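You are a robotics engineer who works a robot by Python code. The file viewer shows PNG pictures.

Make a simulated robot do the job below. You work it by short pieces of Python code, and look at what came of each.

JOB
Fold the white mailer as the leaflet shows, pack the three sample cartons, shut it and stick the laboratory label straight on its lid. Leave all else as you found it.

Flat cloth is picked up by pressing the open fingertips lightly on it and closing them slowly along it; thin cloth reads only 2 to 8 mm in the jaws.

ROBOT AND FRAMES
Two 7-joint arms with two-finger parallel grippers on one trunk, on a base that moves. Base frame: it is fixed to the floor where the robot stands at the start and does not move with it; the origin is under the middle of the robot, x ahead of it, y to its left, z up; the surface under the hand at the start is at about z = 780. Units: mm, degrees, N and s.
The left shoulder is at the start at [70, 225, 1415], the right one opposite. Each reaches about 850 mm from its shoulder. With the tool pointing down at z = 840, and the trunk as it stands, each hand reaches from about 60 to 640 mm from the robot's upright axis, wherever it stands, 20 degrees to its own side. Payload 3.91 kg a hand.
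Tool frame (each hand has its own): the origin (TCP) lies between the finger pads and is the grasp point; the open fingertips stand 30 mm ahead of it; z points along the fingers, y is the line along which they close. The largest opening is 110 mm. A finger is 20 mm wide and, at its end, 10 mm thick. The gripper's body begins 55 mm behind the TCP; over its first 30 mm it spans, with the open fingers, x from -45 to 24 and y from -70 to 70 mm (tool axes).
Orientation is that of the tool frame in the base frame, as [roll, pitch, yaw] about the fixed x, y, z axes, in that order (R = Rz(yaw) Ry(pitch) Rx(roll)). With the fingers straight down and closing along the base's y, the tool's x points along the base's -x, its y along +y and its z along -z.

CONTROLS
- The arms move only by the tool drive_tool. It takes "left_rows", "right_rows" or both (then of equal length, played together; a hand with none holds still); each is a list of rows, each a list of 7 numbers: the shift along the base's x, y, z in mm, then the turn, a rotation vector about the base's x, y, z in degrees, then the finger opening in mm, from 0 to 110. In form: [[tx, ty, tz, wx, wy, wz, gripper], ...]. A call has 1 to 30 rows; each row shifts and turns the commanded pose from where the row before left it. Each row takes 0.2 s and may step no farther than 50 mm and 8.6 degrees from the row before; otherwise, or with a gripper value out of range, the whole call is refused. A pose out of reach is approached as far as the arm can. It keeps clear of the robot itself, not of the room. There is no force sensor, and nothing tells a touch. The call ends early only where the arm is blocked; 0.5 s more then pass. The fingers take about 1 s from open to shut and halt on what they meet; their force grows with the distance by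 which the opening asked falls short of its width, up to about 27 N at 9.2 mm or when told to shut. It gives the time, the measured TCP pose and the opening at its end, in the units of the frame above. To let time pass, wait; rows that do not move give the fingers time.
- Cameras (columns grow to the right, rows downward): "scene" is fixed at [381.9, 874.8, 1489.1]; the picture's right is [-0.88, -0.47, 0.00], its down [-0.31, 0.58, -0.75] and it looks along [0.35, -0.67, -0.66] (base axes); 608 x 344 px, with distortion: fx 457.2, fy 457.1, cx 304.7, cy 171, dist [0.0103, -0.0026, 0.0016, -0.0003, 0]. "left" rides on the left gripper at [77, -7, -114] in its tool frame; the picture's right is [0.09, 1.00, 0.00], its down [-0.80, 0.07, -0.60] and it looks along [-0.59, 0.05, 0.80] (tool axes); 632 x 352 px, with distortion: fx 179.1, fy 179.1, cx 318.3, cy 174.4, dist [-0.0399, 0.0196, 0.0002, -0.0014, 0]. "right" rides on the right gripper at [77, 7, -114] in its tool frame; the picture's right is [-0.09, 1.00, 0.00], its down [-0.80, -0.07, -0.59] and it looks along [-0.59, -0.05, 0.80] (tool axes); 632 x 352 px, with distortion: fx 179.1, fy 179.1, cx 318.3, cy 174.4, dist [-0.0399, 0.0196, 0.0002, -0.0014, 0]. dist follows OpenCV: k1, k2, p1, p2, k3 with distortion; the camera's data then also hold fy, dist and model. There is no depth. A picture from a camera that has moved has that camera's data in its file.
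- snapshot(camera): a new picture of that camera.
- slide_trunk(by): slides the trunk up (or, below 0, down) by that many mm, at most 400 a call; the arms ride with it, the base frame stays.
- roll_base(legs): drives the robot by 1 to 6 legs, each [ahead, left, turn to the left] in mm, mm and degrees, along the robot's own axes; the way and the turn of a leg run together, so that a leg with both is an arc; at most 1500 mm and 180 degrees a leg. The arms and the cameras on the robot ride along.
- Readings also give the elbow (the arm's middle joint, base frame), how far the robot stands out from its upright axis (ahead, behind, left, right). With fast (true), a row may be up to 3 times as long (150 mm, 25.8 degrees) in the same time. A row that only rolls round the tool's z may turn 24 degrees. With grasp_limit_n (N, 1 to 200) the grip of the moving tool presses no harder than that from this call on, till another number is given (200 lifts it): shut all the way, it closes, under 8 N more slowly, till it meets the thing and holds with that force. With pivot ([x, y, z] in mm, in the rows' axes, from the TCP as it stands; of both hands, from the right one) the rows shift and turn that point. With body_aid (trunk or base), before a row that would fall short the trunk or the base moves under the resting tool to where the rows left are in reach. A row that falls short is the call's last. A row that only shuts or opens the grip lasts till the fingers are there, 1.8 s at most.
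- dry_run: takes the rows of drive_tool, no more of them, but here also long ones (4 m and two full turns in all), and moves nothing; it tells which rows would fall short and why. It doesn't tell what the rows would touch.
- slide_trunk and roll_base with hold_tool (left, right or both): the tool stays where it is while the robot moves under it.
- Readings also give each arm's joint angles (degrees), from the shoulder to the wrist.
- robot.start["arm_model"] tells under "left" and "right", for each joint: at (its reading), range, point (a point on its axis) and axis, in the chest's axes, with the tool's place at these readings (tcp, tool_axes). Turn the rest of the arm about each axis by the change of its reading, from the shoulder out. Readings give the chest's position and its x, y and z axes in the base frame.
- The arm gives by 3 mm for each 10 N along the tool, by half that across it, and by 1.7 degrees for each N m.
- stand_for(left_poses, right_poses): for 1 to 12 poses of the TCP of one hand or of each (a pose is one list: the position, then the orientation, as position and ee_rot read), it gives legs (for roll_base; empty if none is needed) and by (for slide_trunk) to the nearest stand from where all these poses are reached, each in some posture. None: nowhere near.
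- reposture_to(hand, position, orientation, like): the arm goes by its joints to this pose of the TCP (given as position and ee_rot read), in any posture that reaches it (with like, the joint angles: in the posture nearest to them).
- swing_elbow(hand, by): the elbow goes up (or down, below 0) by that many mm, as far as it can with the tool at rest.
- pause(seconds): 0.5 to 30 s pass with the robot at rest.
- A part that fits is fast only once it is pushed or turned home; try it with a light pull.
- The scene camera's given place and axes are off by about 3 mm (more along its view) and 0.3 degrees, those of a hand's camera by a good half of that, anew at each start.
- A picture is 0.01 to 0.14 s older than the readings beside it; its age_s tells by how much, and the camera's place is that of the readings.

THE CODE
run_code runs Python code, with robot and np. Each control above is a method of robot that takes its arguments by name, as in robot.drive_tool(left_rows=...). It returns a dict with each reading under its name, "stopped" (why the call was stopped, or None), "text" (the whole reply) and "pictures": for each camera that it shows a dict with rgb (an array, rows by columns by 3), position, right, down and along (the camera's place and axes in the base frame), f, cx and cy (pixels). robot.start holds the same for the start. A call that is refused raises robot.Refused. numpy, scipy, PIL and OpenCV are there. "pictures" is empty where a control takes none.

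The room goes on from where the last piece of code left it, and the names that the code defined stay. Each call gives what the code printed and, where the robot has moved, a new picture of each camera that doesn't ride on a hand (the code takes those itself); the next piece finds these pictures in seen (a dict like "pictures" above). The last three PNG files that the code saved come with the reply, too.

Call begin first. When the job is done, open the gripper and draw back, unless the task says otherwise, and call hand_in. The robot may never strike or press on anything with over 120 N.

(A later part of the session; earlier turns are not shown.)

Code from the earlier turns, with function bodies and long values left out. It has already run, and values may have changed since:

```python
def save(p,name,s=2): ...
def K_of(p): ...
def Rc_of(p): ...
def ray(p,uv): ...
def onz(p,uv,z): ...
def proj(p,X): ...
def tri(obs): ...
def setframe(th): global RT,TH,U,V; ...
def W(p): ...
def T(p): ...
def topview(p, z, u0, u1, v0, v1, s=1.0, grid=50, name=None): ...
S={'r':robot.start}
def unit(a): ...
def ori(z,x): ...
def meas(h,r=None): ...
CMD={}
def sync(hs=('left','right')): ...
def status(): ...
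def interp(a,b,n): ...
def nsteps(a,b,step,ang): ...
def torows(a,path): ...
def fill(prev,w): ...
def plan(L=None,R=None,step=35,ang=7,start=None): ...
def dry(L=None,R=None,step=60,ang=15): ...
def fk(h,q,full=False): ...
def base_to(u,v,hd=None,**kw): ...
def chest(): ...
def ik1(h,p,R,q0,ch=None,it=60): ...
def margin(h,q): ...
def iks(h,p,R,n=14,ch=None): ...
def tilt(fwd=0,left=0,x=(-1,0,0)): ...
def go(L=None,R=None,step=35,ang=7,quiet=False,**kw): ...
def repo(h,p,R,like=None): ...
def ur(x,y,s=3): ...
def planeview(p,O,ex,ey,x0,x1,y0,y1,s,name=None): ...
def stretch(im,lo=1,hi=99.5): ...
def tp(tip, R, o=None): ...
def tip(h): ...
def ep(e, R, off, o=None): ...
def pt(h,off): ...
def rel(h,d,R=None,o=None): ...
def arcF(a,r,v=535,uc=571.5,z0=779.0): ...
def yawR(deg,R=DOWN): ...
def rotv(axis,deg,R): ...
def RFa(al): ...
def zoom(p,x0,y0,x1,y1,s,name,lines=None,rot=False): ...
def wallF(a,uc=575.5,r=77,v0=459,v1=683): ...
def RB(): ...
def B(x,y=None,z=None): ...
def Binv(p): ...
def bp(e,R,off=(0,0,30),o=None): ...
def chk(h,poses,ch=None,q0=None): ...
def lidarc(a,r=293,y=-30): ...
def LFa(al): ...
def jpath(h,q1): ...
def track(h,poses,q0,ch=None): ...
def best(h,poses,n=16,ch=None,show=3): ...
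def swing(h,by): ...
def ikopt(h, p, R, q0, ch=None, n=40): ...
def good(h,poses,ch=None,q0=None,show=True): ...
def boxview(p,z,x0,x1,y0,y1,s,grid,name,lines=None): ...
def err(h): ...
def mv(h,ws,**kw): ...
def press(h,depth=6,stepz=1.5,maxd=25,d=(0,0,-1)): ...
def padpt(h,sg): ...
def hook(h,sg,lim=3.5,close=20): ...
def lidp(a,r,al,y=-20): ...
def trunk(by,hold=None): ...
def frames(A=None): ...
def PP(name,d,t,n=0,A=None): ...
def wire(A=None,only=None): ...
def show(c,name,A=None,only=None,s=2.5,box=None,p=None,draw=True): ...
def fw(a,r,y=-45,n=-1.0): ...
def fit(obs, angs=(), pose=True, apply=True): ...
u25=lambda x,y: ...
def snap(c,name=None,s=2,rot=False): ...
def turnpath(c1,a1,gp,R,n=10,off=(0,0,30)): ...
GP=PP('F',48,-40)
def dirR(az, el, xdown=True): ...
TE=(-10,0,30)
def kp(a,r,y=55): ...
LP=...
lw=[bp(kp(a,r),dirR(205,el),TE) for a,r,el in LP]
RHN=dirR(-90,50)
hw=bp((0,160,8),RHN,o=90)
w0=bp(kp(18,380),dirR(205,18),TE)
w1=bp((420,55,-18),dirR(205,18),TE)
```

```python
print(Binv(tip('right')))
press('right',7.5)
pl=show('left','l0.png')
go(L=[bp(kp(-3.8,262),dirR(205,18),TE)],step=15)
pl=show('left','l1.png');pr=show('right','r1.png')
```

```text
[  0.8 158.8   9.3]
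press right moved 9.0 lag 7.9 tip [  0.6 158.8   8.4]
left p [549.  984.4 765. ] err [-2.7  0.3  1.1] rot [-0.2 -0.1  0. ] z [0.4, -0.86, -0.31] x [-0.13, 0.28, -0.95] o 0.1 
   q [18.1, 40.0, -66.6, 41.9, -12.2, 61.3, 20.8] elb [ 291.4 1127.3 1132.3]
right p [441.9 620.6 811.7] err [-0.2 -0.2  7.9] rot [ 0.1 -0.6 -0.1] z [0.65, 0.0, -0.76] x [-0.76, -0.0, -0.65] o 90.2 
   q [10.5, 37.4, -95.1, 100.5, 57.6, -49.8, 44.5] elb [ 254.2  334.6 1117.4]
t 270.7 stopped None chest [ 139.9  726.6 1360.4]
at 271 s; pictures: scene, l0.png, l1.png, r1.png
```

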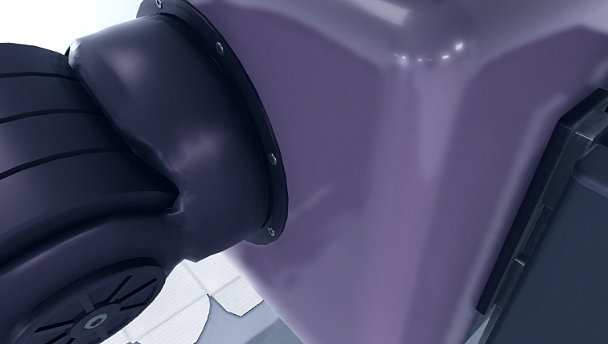

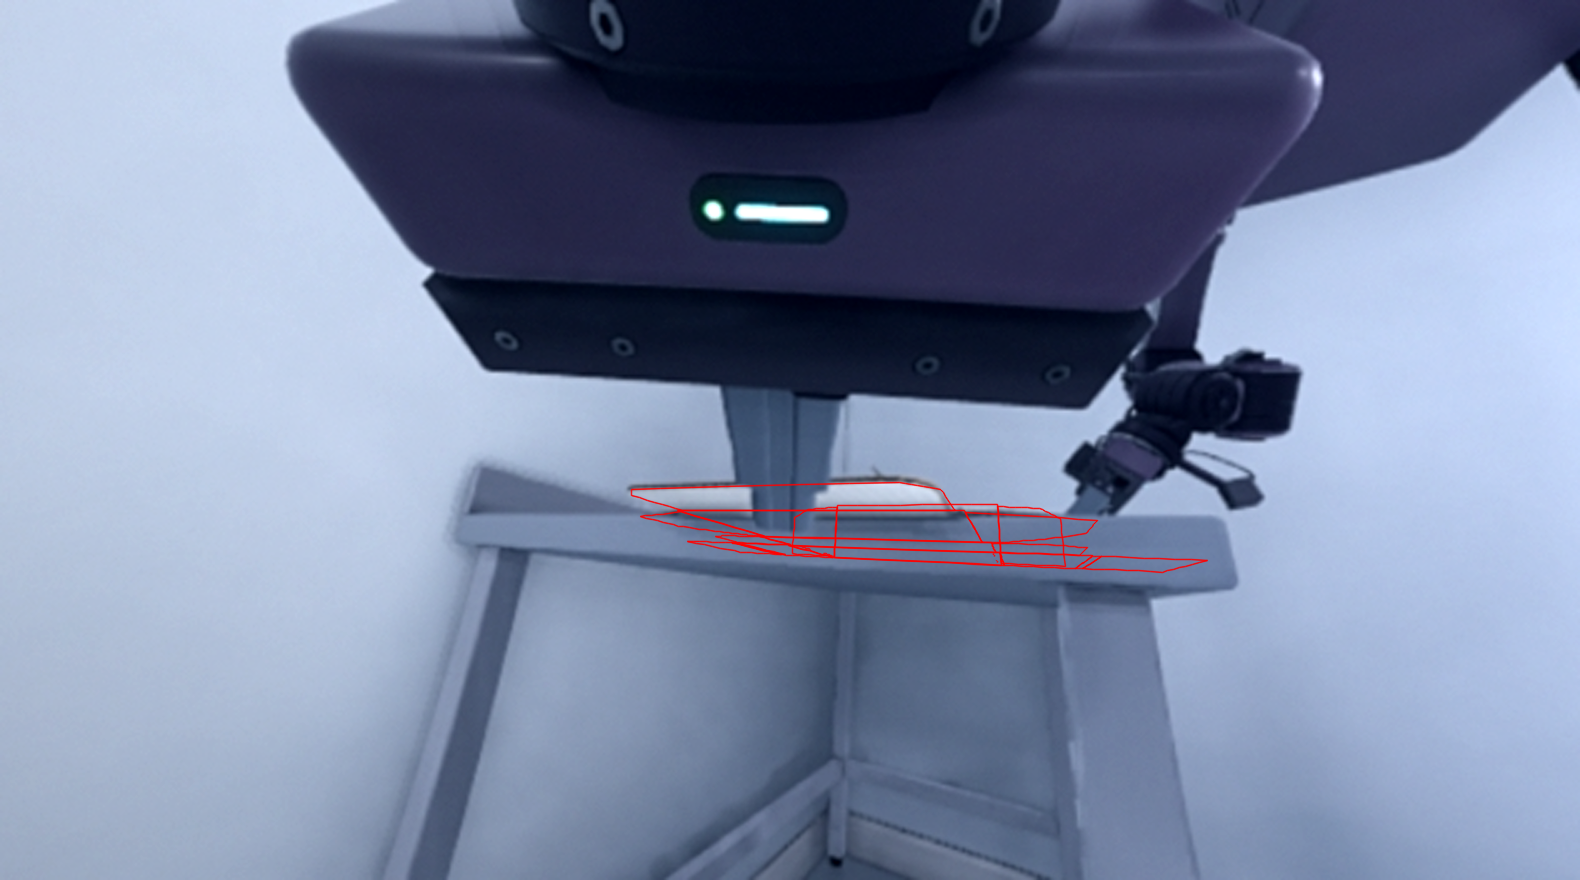

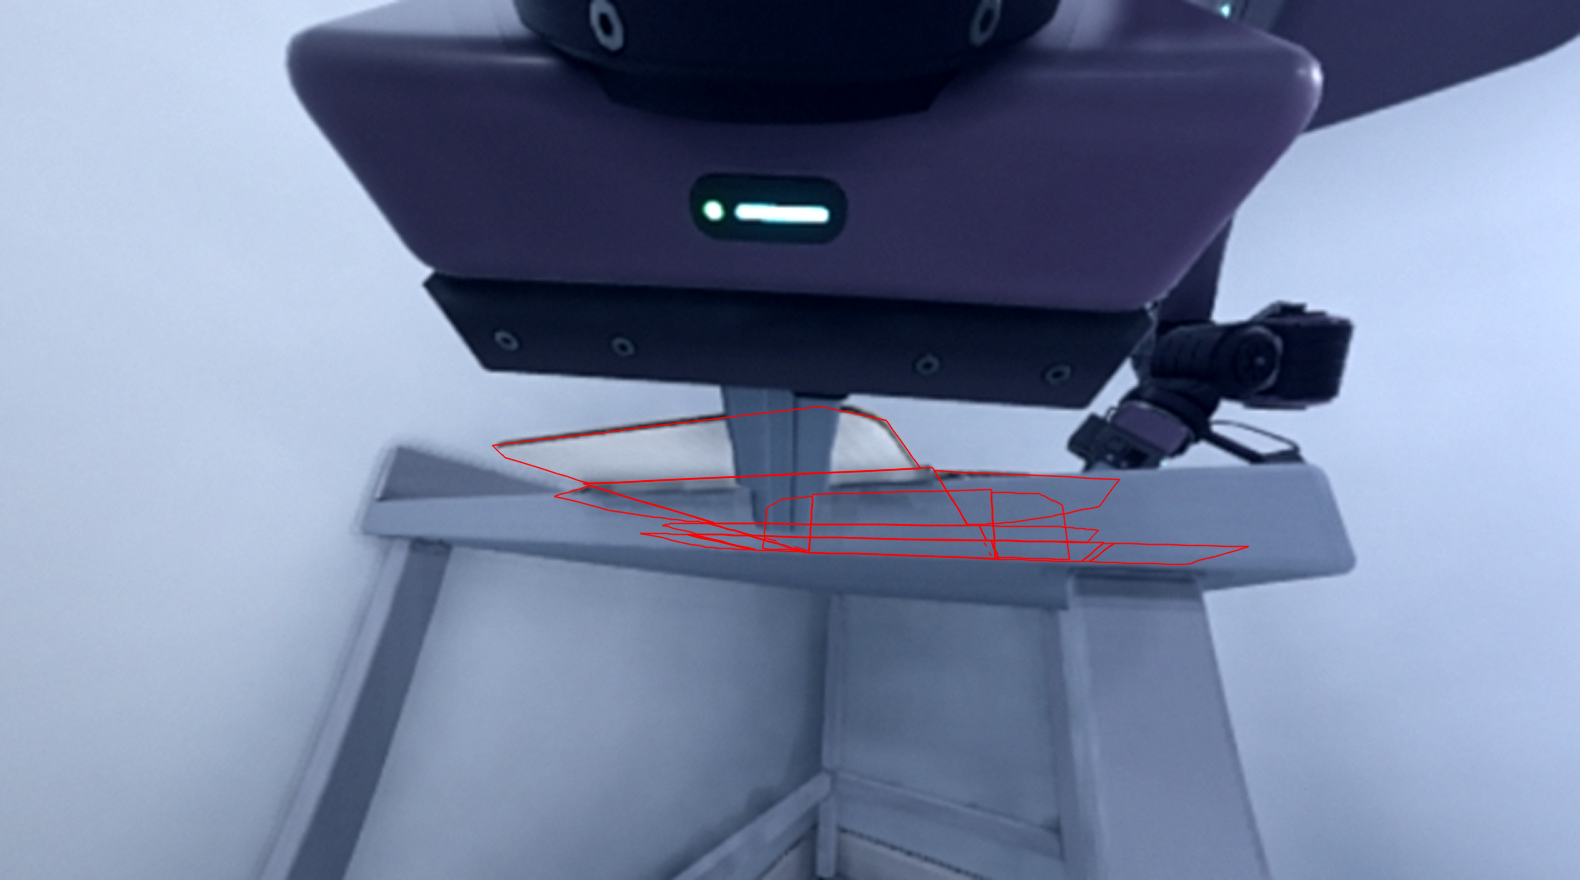

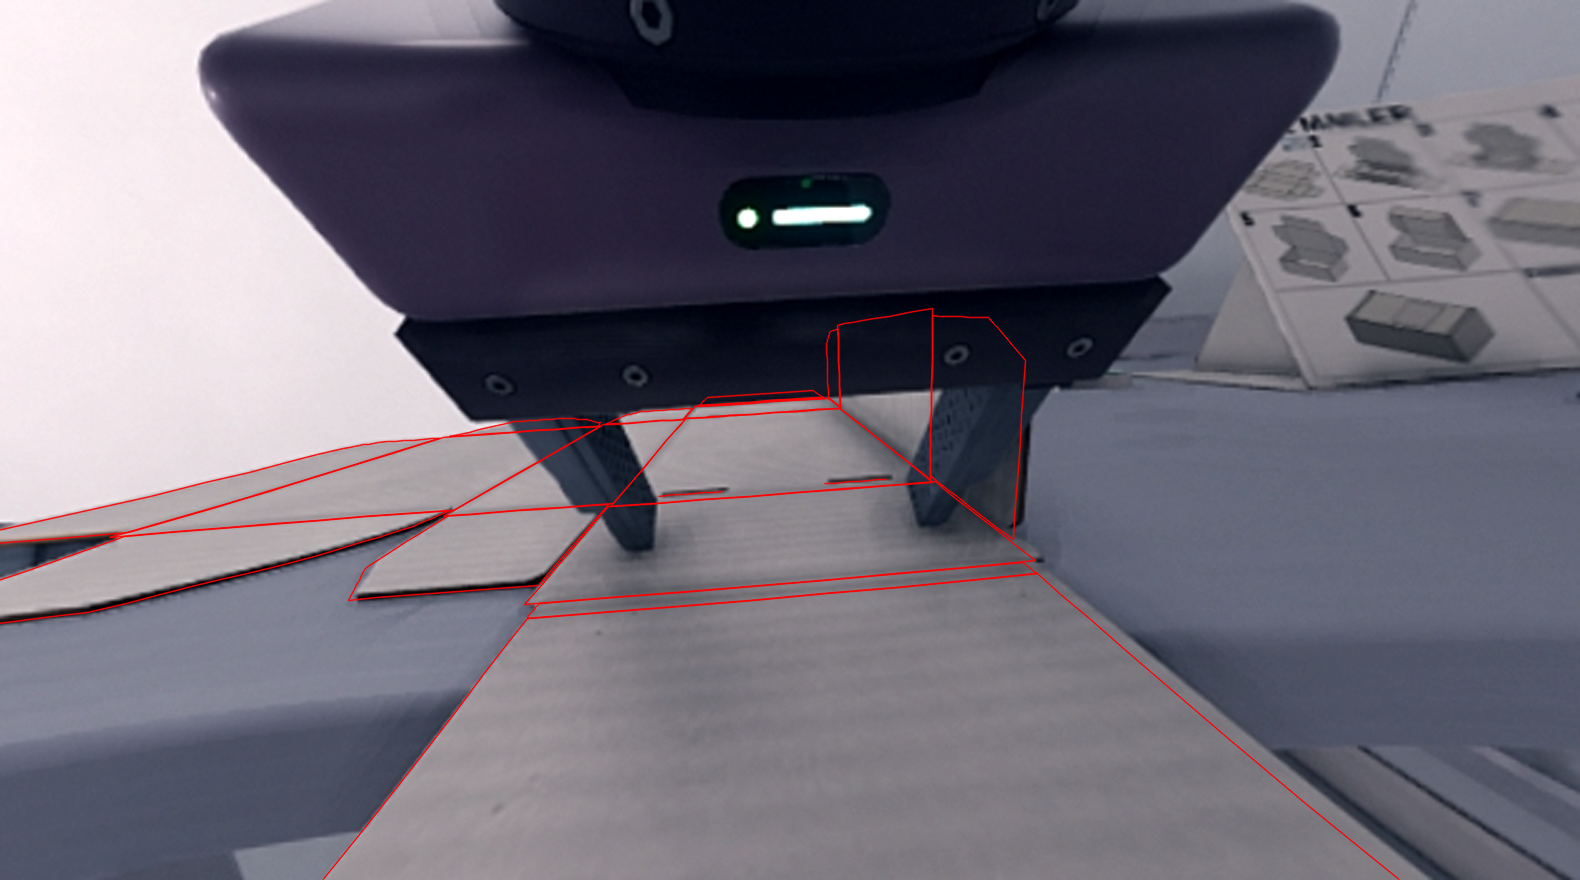

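```python
go(L=lw[1:6],step=12,ang=4)
pl=show('left','l1.png',{'K':58,'lid':20},['K','lid','tuck','KL','DL','base']);pr=show('right','r1.png',{'K':58,'lid':20},['K','lid','tuck','KL','DL','base','SL'])
```

```text
left p [550.2 781.2 934. ] err [-1.5 -1.4  2.2] rot [-0.4 -0.4 -0. ] z [0.39, -0.84, -0.37] x [-0.15, 0.33, -0.93] o 0.1 
   q [9.1, 50.9, -53.9, 102.6, -14.3, 10.4, 30.0] elb [ 256.7 1173.5 1163.6]
right p [442.  620.6 811.7] err [ 0.  -0.1  7.9] rot [ 0.  -0.6 -0.5] z [0.65, -0.0, -0.76] x [-0.76, 0.0, -0.65] o 90.2 
   q [10.4, 37.2, -95.0, 100.4, 57.8, -49.9, 44.5] elb [ 254.7  336.9 1115.3]
t 277.0 stopped None chest [ 139.8  726.2 1360.4]
at 277 s; pictures: scene, l1.png, r1.png
```

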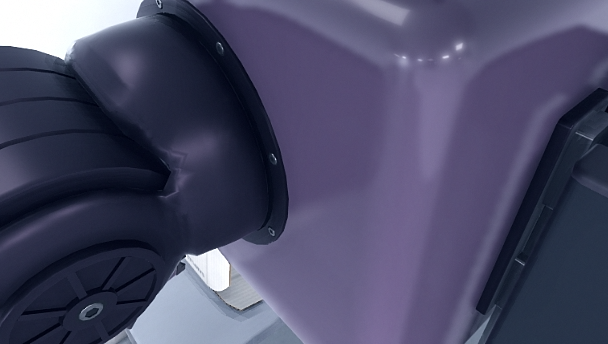

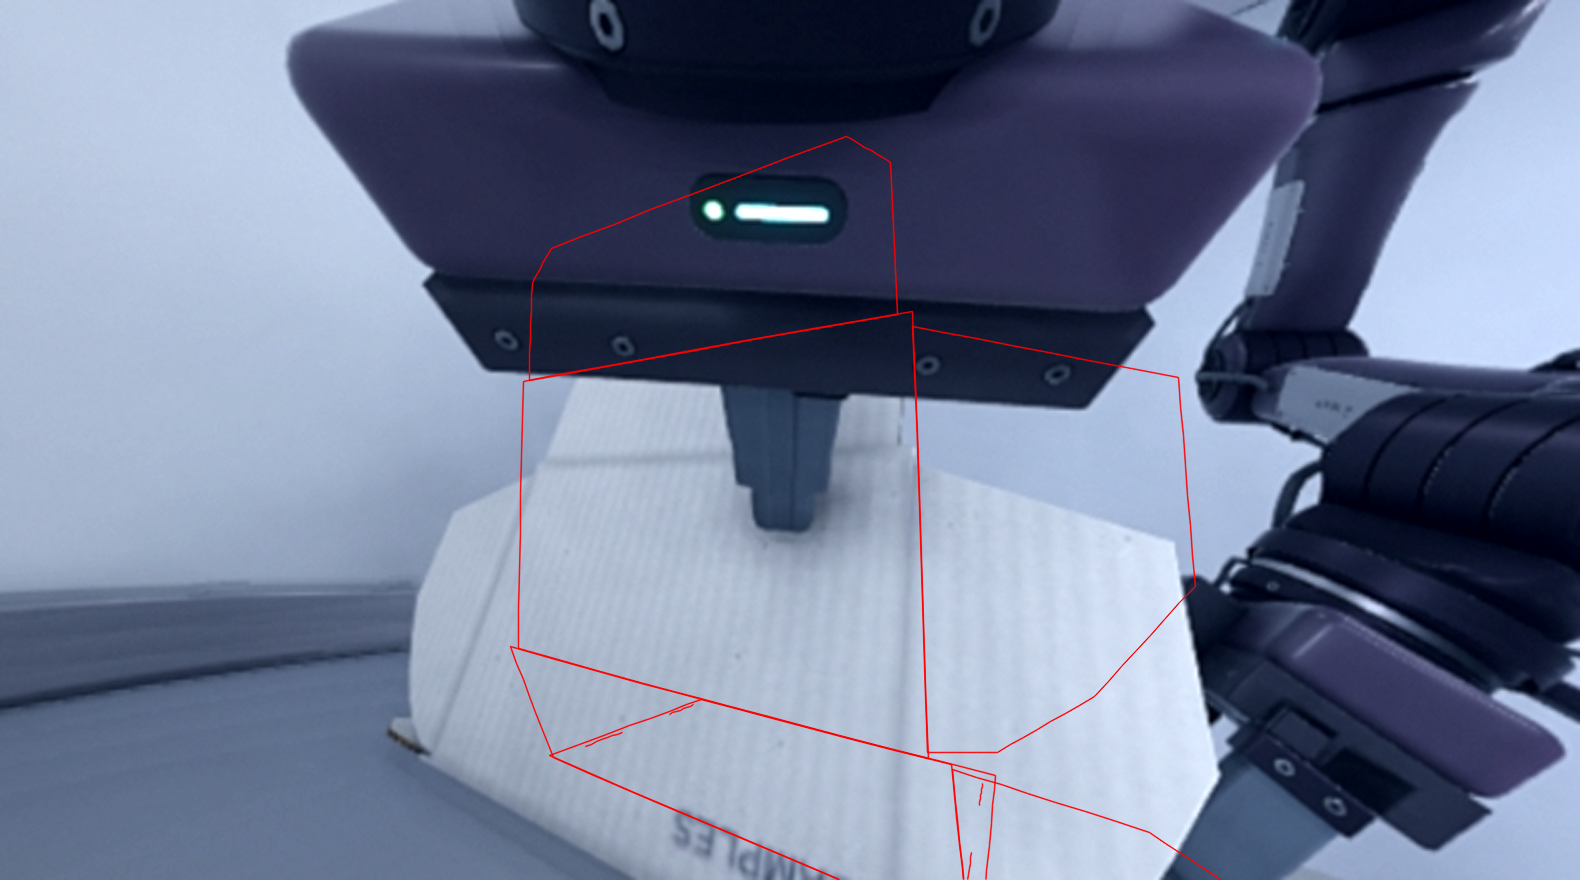

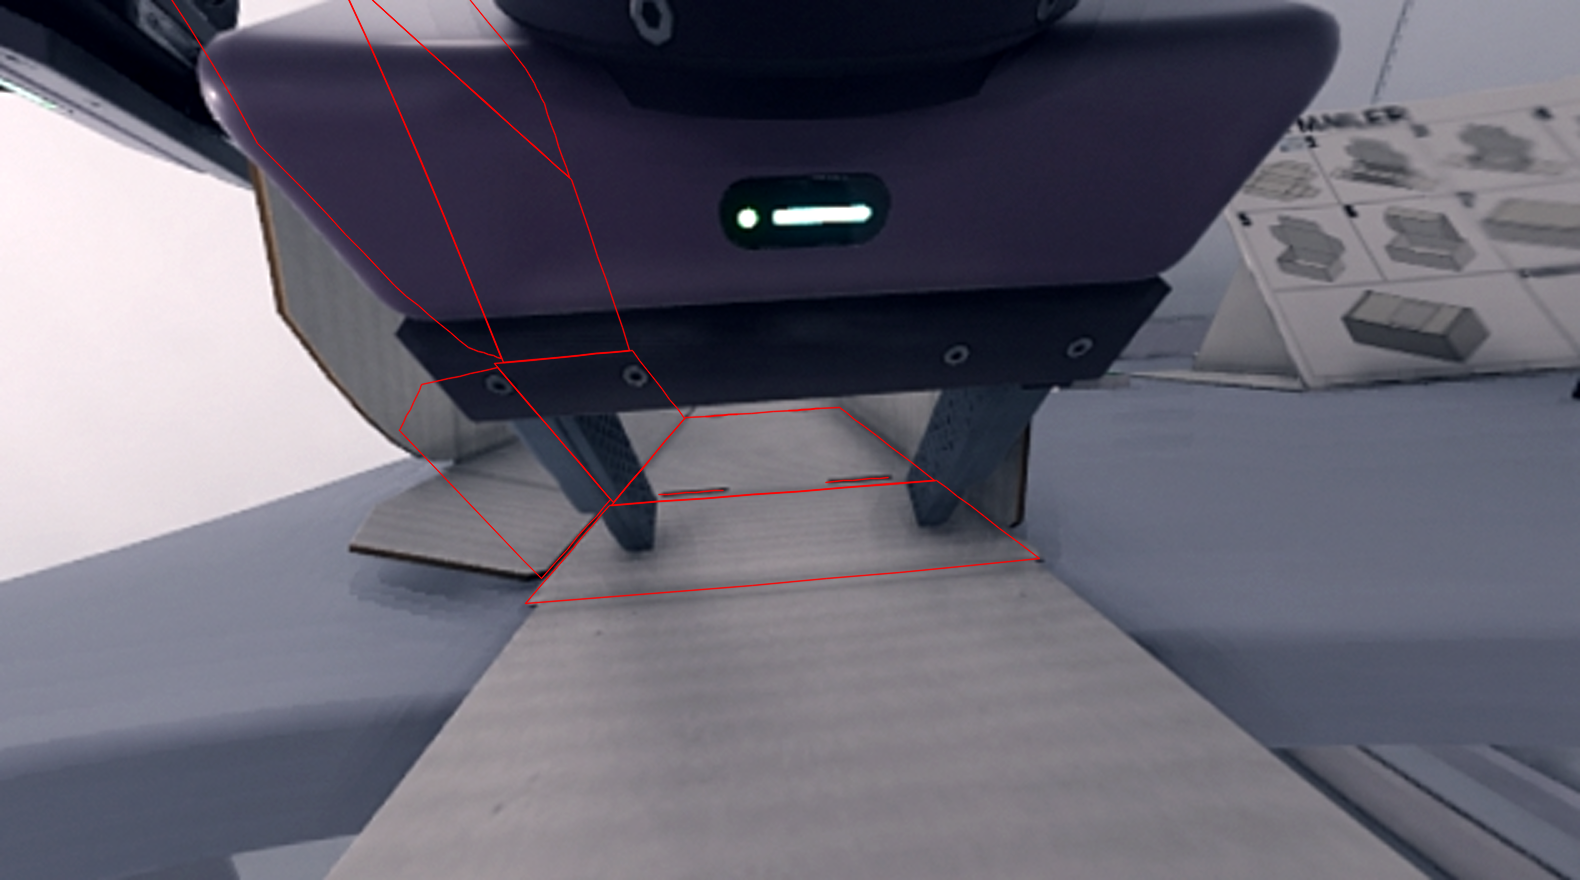

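```python
go(L=[bp((230,60,130),dirR(205,25),TE),bp((330,70,110),dirR(205,30),TE)],step=15,quiet=True)
pl=show('left','l1.png',{'K':0,'lid':50},['K','lid','tuck','KL','DL','base']);pr=show('right','r1.png',{'K':0,'lid':50},['K','lid','tuck','KL','DL','base','SL'])
```

```text
at 280 s; pictures: scene, l1.png, r1.png
```

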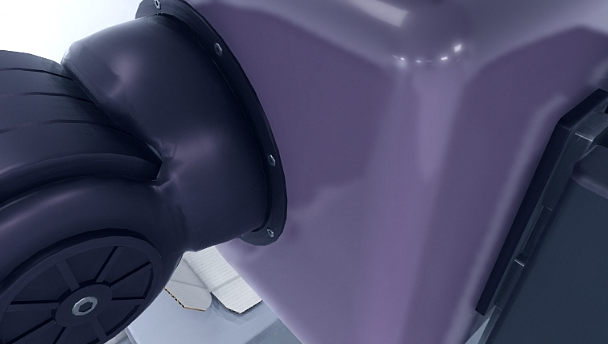

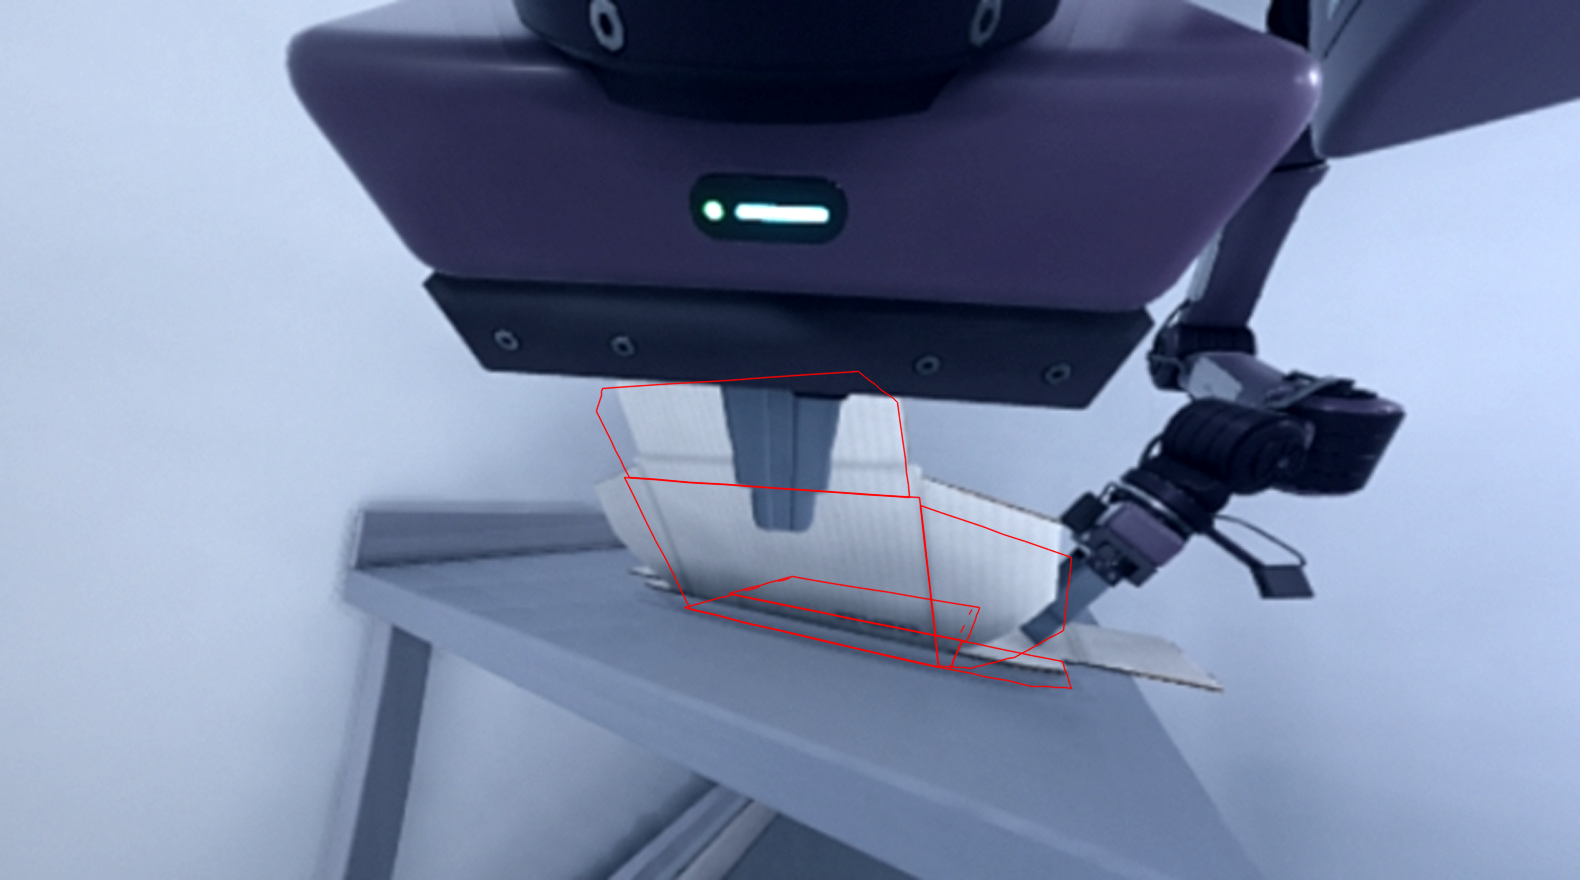

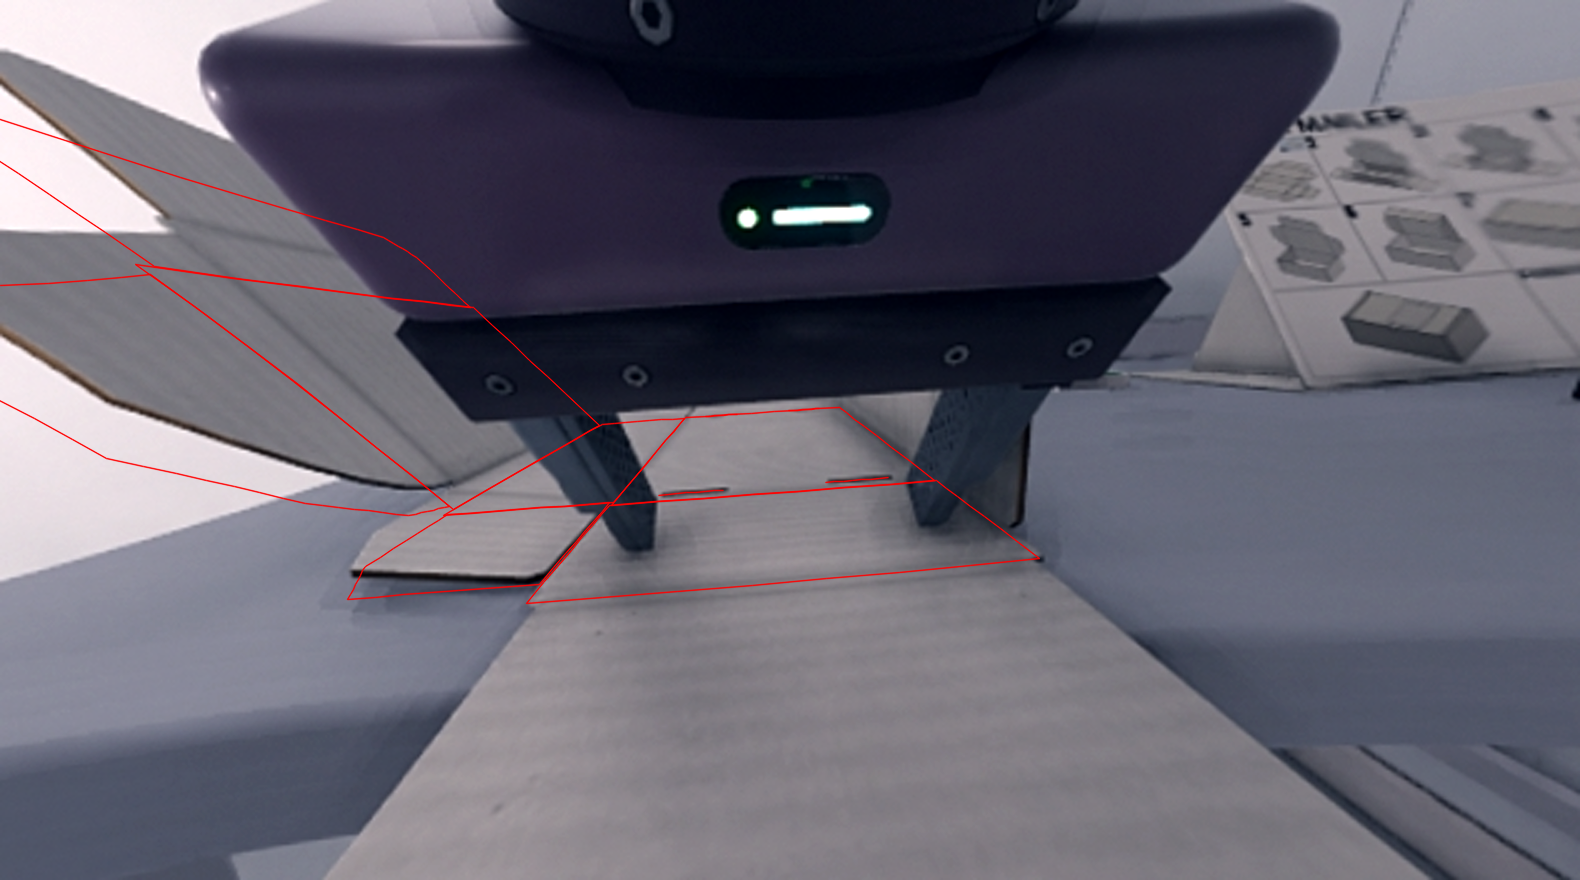

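```python
fit([(pr,u25(352,571),'KL',(70,59,1.5)),(pr,u25(172,230),'lid',(139,107,0)),(pr,u25(107,400),'DL',(68,60,0)),(pl,u25(636,466),'lid',(144,-108,-1.5)),(pl,u25(918,466),'lid',(144,108,-1.5)),
(pr,u25(662,494),'base',(54,109,1)),(pr,u25(891,478),'base',(-54,109,1))],['K','lid'],pose=False)
print(PP('lid',0,0,-1.5),PP('lid',8,0,-1.5))
RW=dirR(190,35)
e0=PP('lid',7,85,-1.5)
ws=[bp((290,85,45),RW,TE),bp((215,85,20),RW,TE),bp((175,85,18.5),RW,TE)]
print([round(m) for m,q in good('left',ws,None,S['r']['left_joint angles'],False)])
go(L=ws[:2],step=15)
pl=show('left','l1.png',None,['K','lid','tuck','KL','DL']);pr=show('right','r1.png',None,['K','lid','tuck','KL','DL','base','SL'])
```

```text
c [620.  620.  780.5] a 90.0 {'K': np.float64(6.5), 'lid': np.float64(50.1)} res [ 4.3 -1.4  4.2  3.5 -2.  -4.7 -0.1  4.5 -5.2  0.2  1.5 -0.2  1.3  0.3]
[151.8   0.    8.8] [156.2   0.   15.5]
[55, 62, 62]
left p [528.5 862.2 810.7] err [-1.2 -2.7  1.2] rot [-0.2 -0.2  0.1] z [0.15, -0.81, -0.57] x [-0.1, 0.56, -0.82] o 0.1 
   q [19.3, 47.5, -62.6, 77.6, -32.3, 22.0, 13.9] elb [ 292.1 1161.5 1162. ]
right p [442.  620.7 811.7] err [0.  0.  7.9] rot [ 0.1 -0.7 -0.2] z [0.65, 0.0, -0.76] x [-0.76, -0.0, -0.65] o 90.2 
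   q [10.4, 37.2, -95.1, 100.4, 57.8, -49.9, 44.4] elb [ 254.5  334.8 1116.3]
t 282.9 stopped None chest [ 140.1  726.4 1360.4]
at 283 s; pictures: scene, l1.png, r1.png
```

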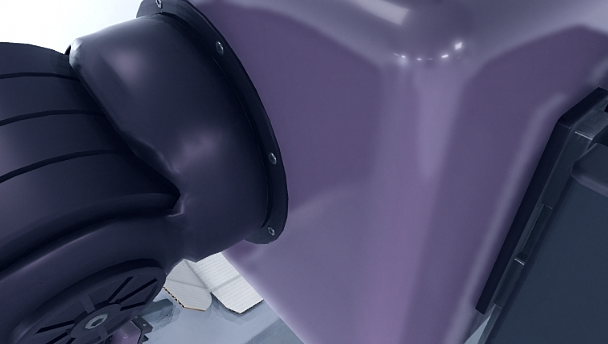

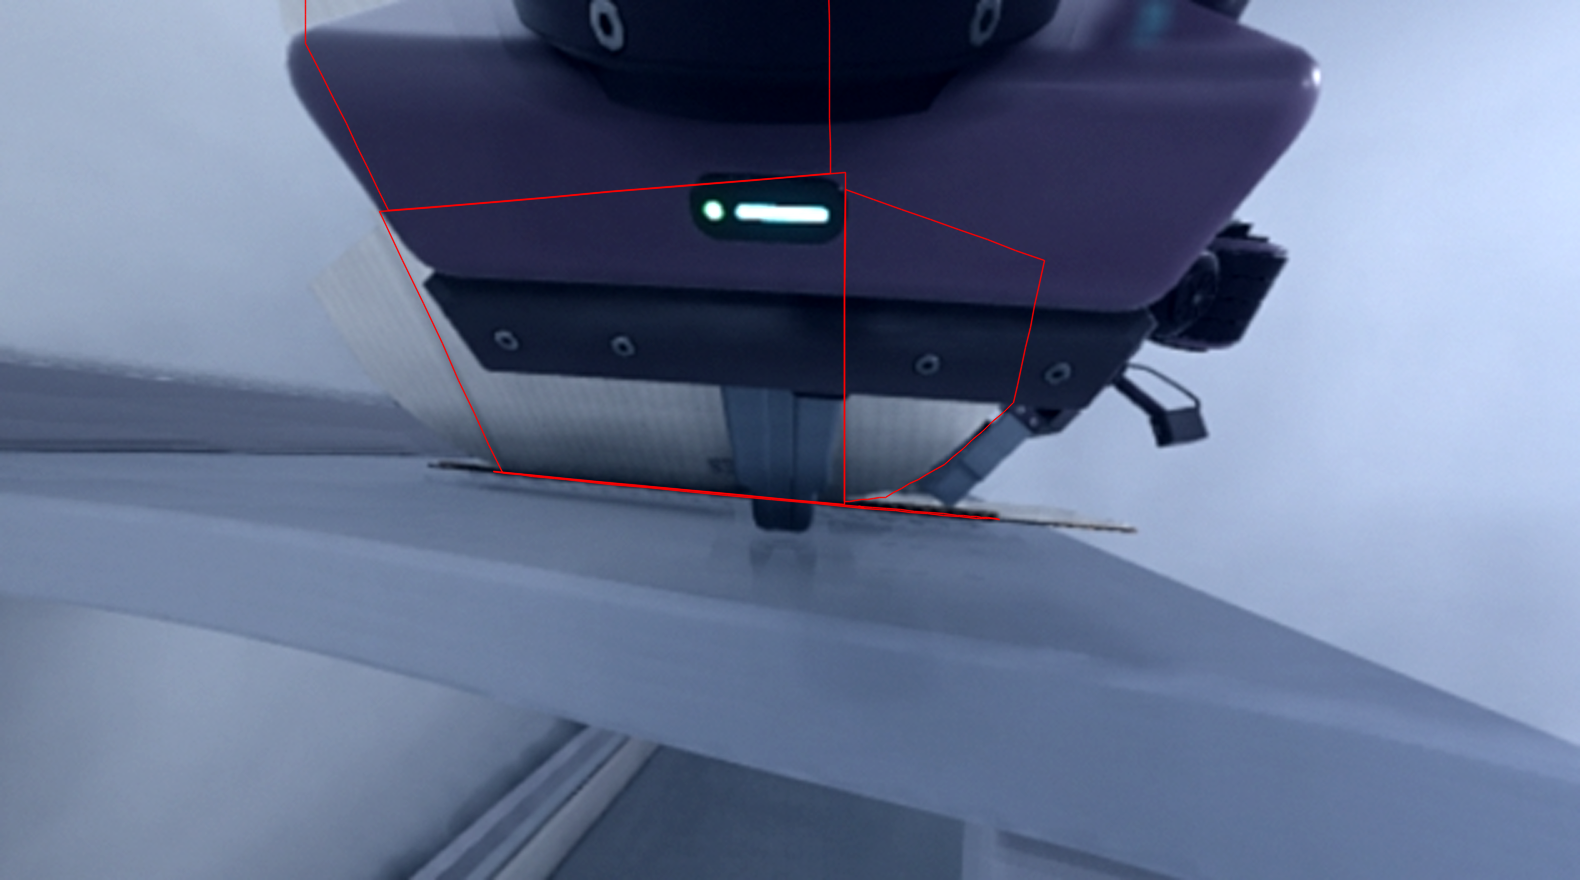

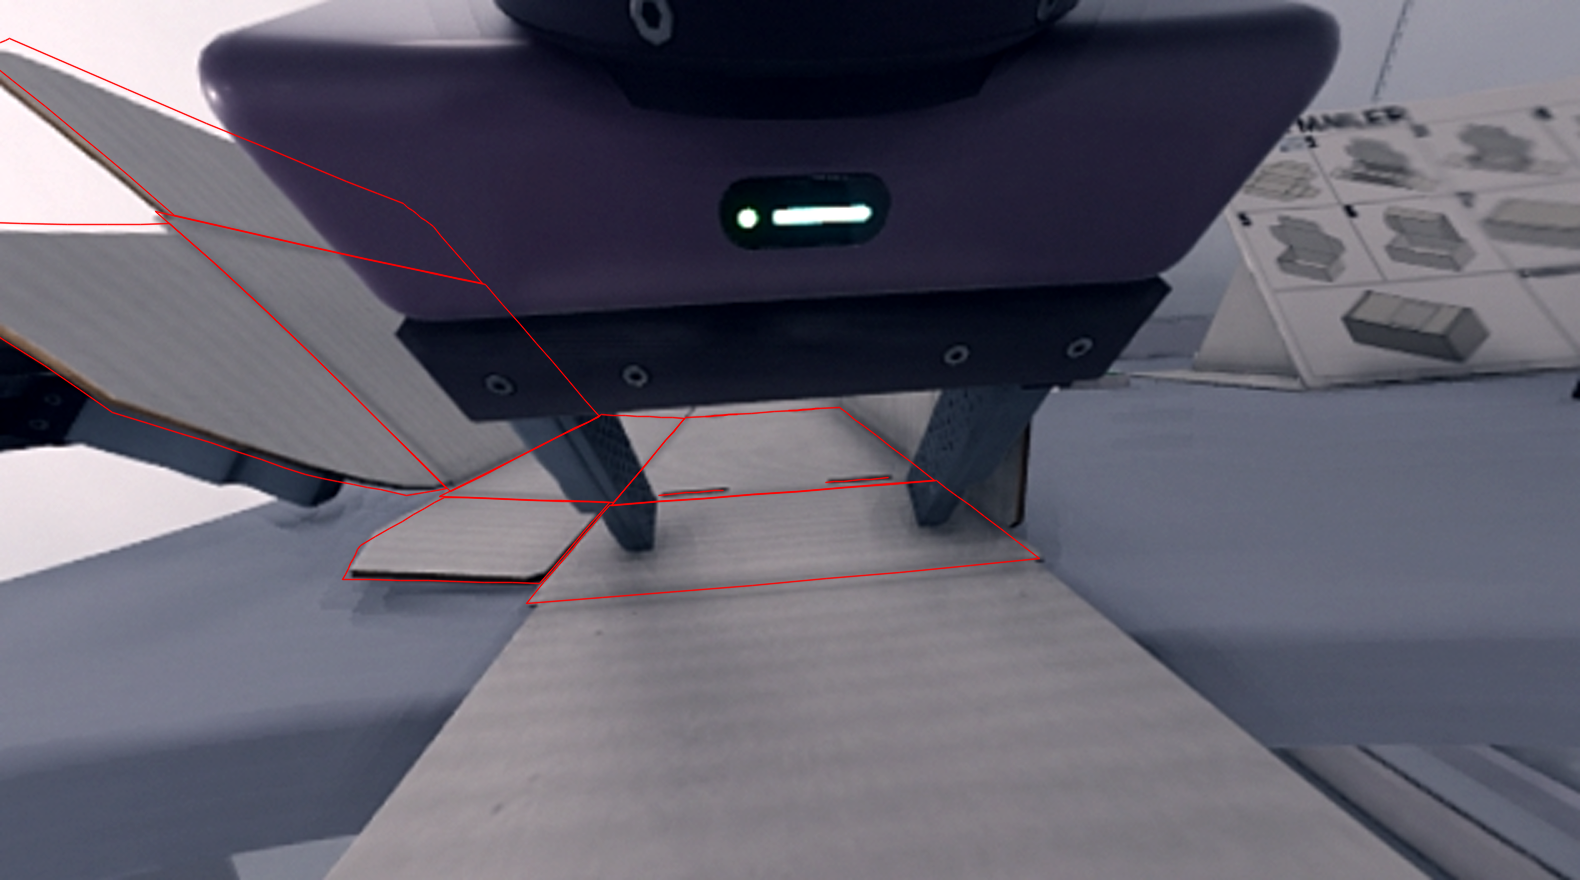

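```python
CMD['left'][0]=meas('left')[0]
go(L=[bp((175,85,18.5),RW,TE),bp((158,85,18.5),RW,TE)],step=5,quiet=True); print(Binv(pt('left',TE)),err('left'))
go(L=[bp(kp(a,r,85),RW,TE) for a,r in ((16,84.5),(22,83.5),(30,82.5),(40,81.5),(50,80.5))],step=4,quiet=True); print(Binv(pt('left',TE)),err('left'))
pl=show('left','l1.png',{'K':45},['K','lid','tuck','KL','DL']);pr=show('right','r1.png',{'K':45},['K','lid','tuck','KL','DL','base','SL'])
```

```text
[160.7  85.2  18.5] [-0.4  2.7 -0.1]
[132.8  83.6  60.3] [ 1.2  7.  -2.4]
at 290 s; pictures: scene, l1.png, r1.png
```

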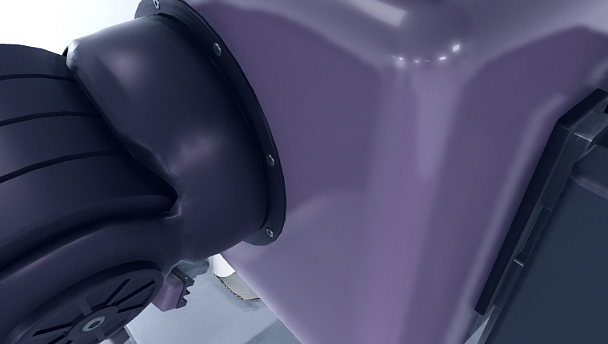

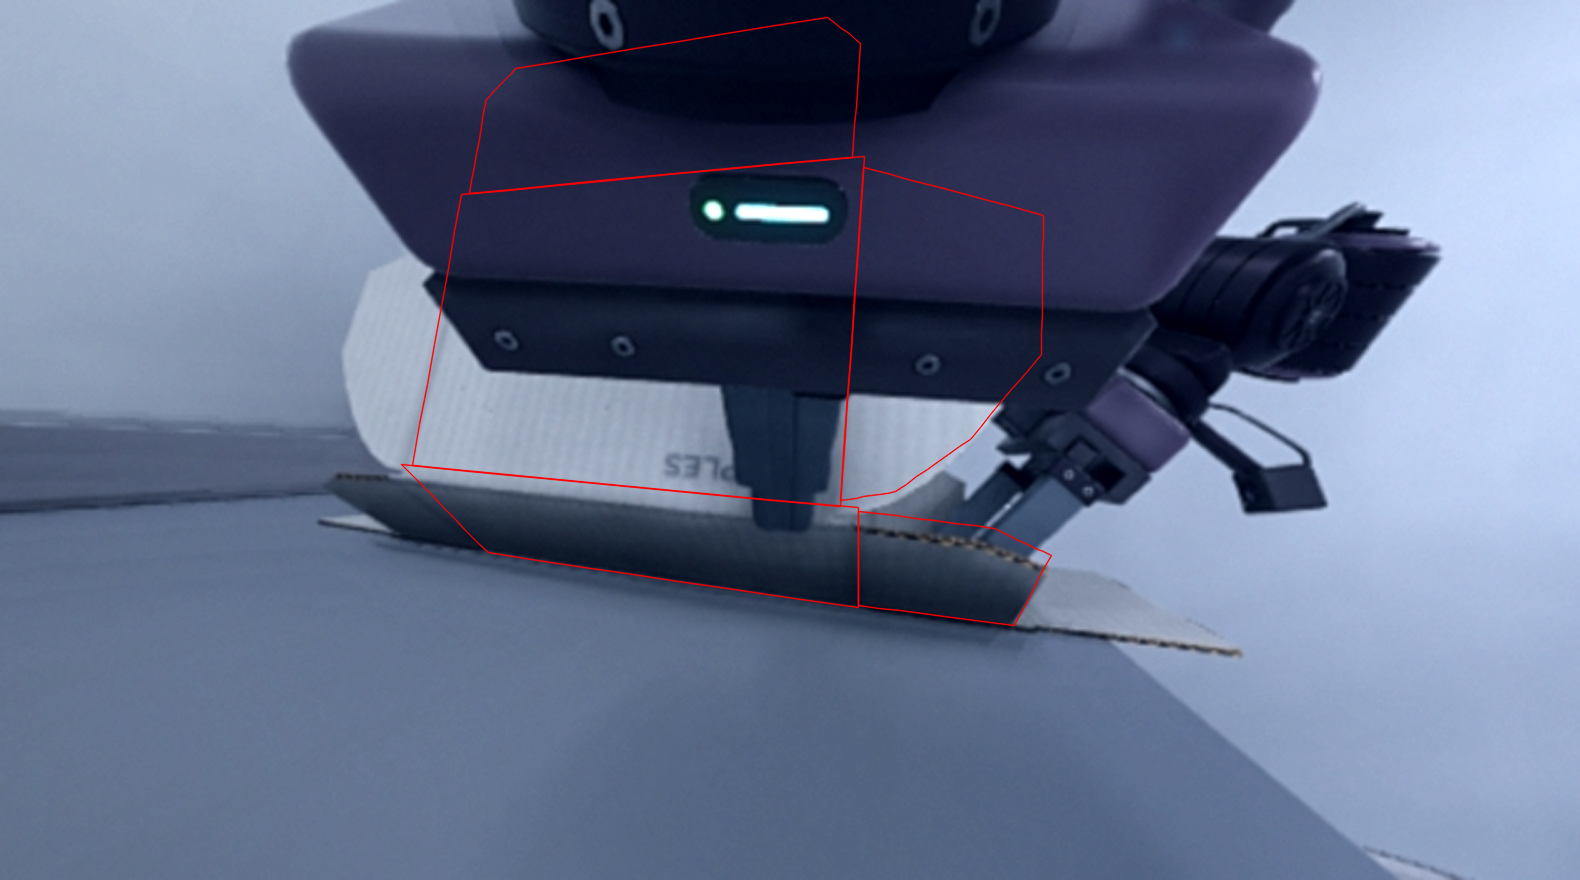

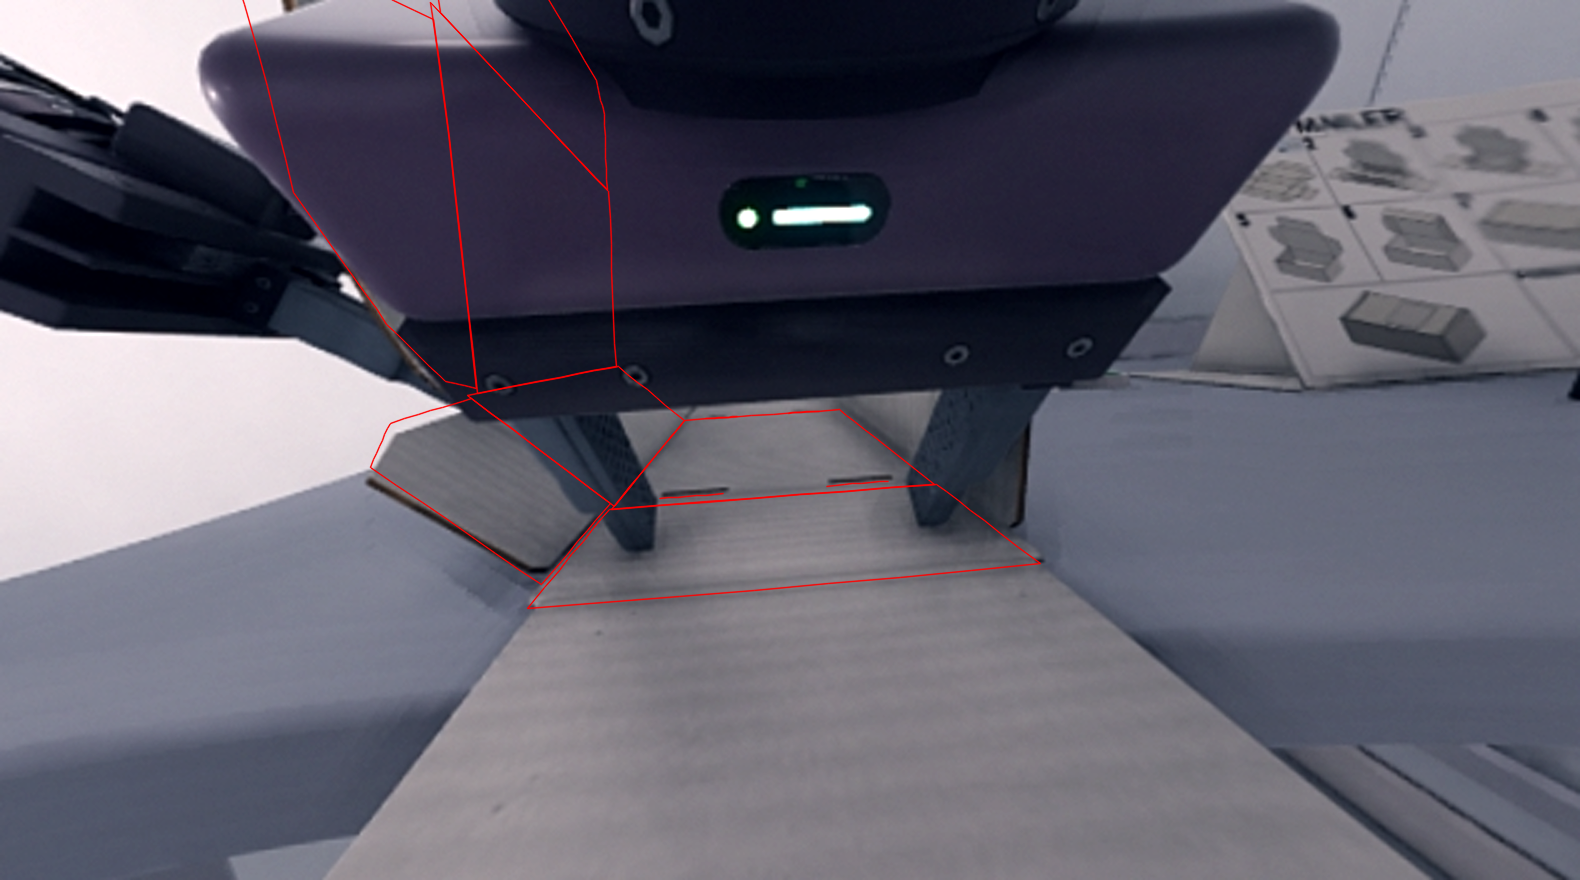

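```python
go(L=[bp(kp(a,r,85),RW,TE) for a,r in ((58,82),(66,82),(72,82))],step=4,quiet=True); print(Binv(pt('left',TE)),err('left'))
pl=show('left','l0.png',{'K':62},['K','lid','tuck','KL','DL'])
go(L=[bp((130,85,72),RW,TE),bp((165,85,55),RW,TE),bp((185,85,40),RW,TE)],step=8,quiet=True)
pl=show('left','l1.png',{'K':40},['K','lid','tuck','KL','DL']);pr=show('right','r1.png',{'K':40},['K','lid','tuck','KL','DL','base','SL'])
```

```text
[104.4  84.4  80.8] [0.5 5.1 1.6]
at 295 s; pictures: scene, l0.png, l1.png, r1.png
```

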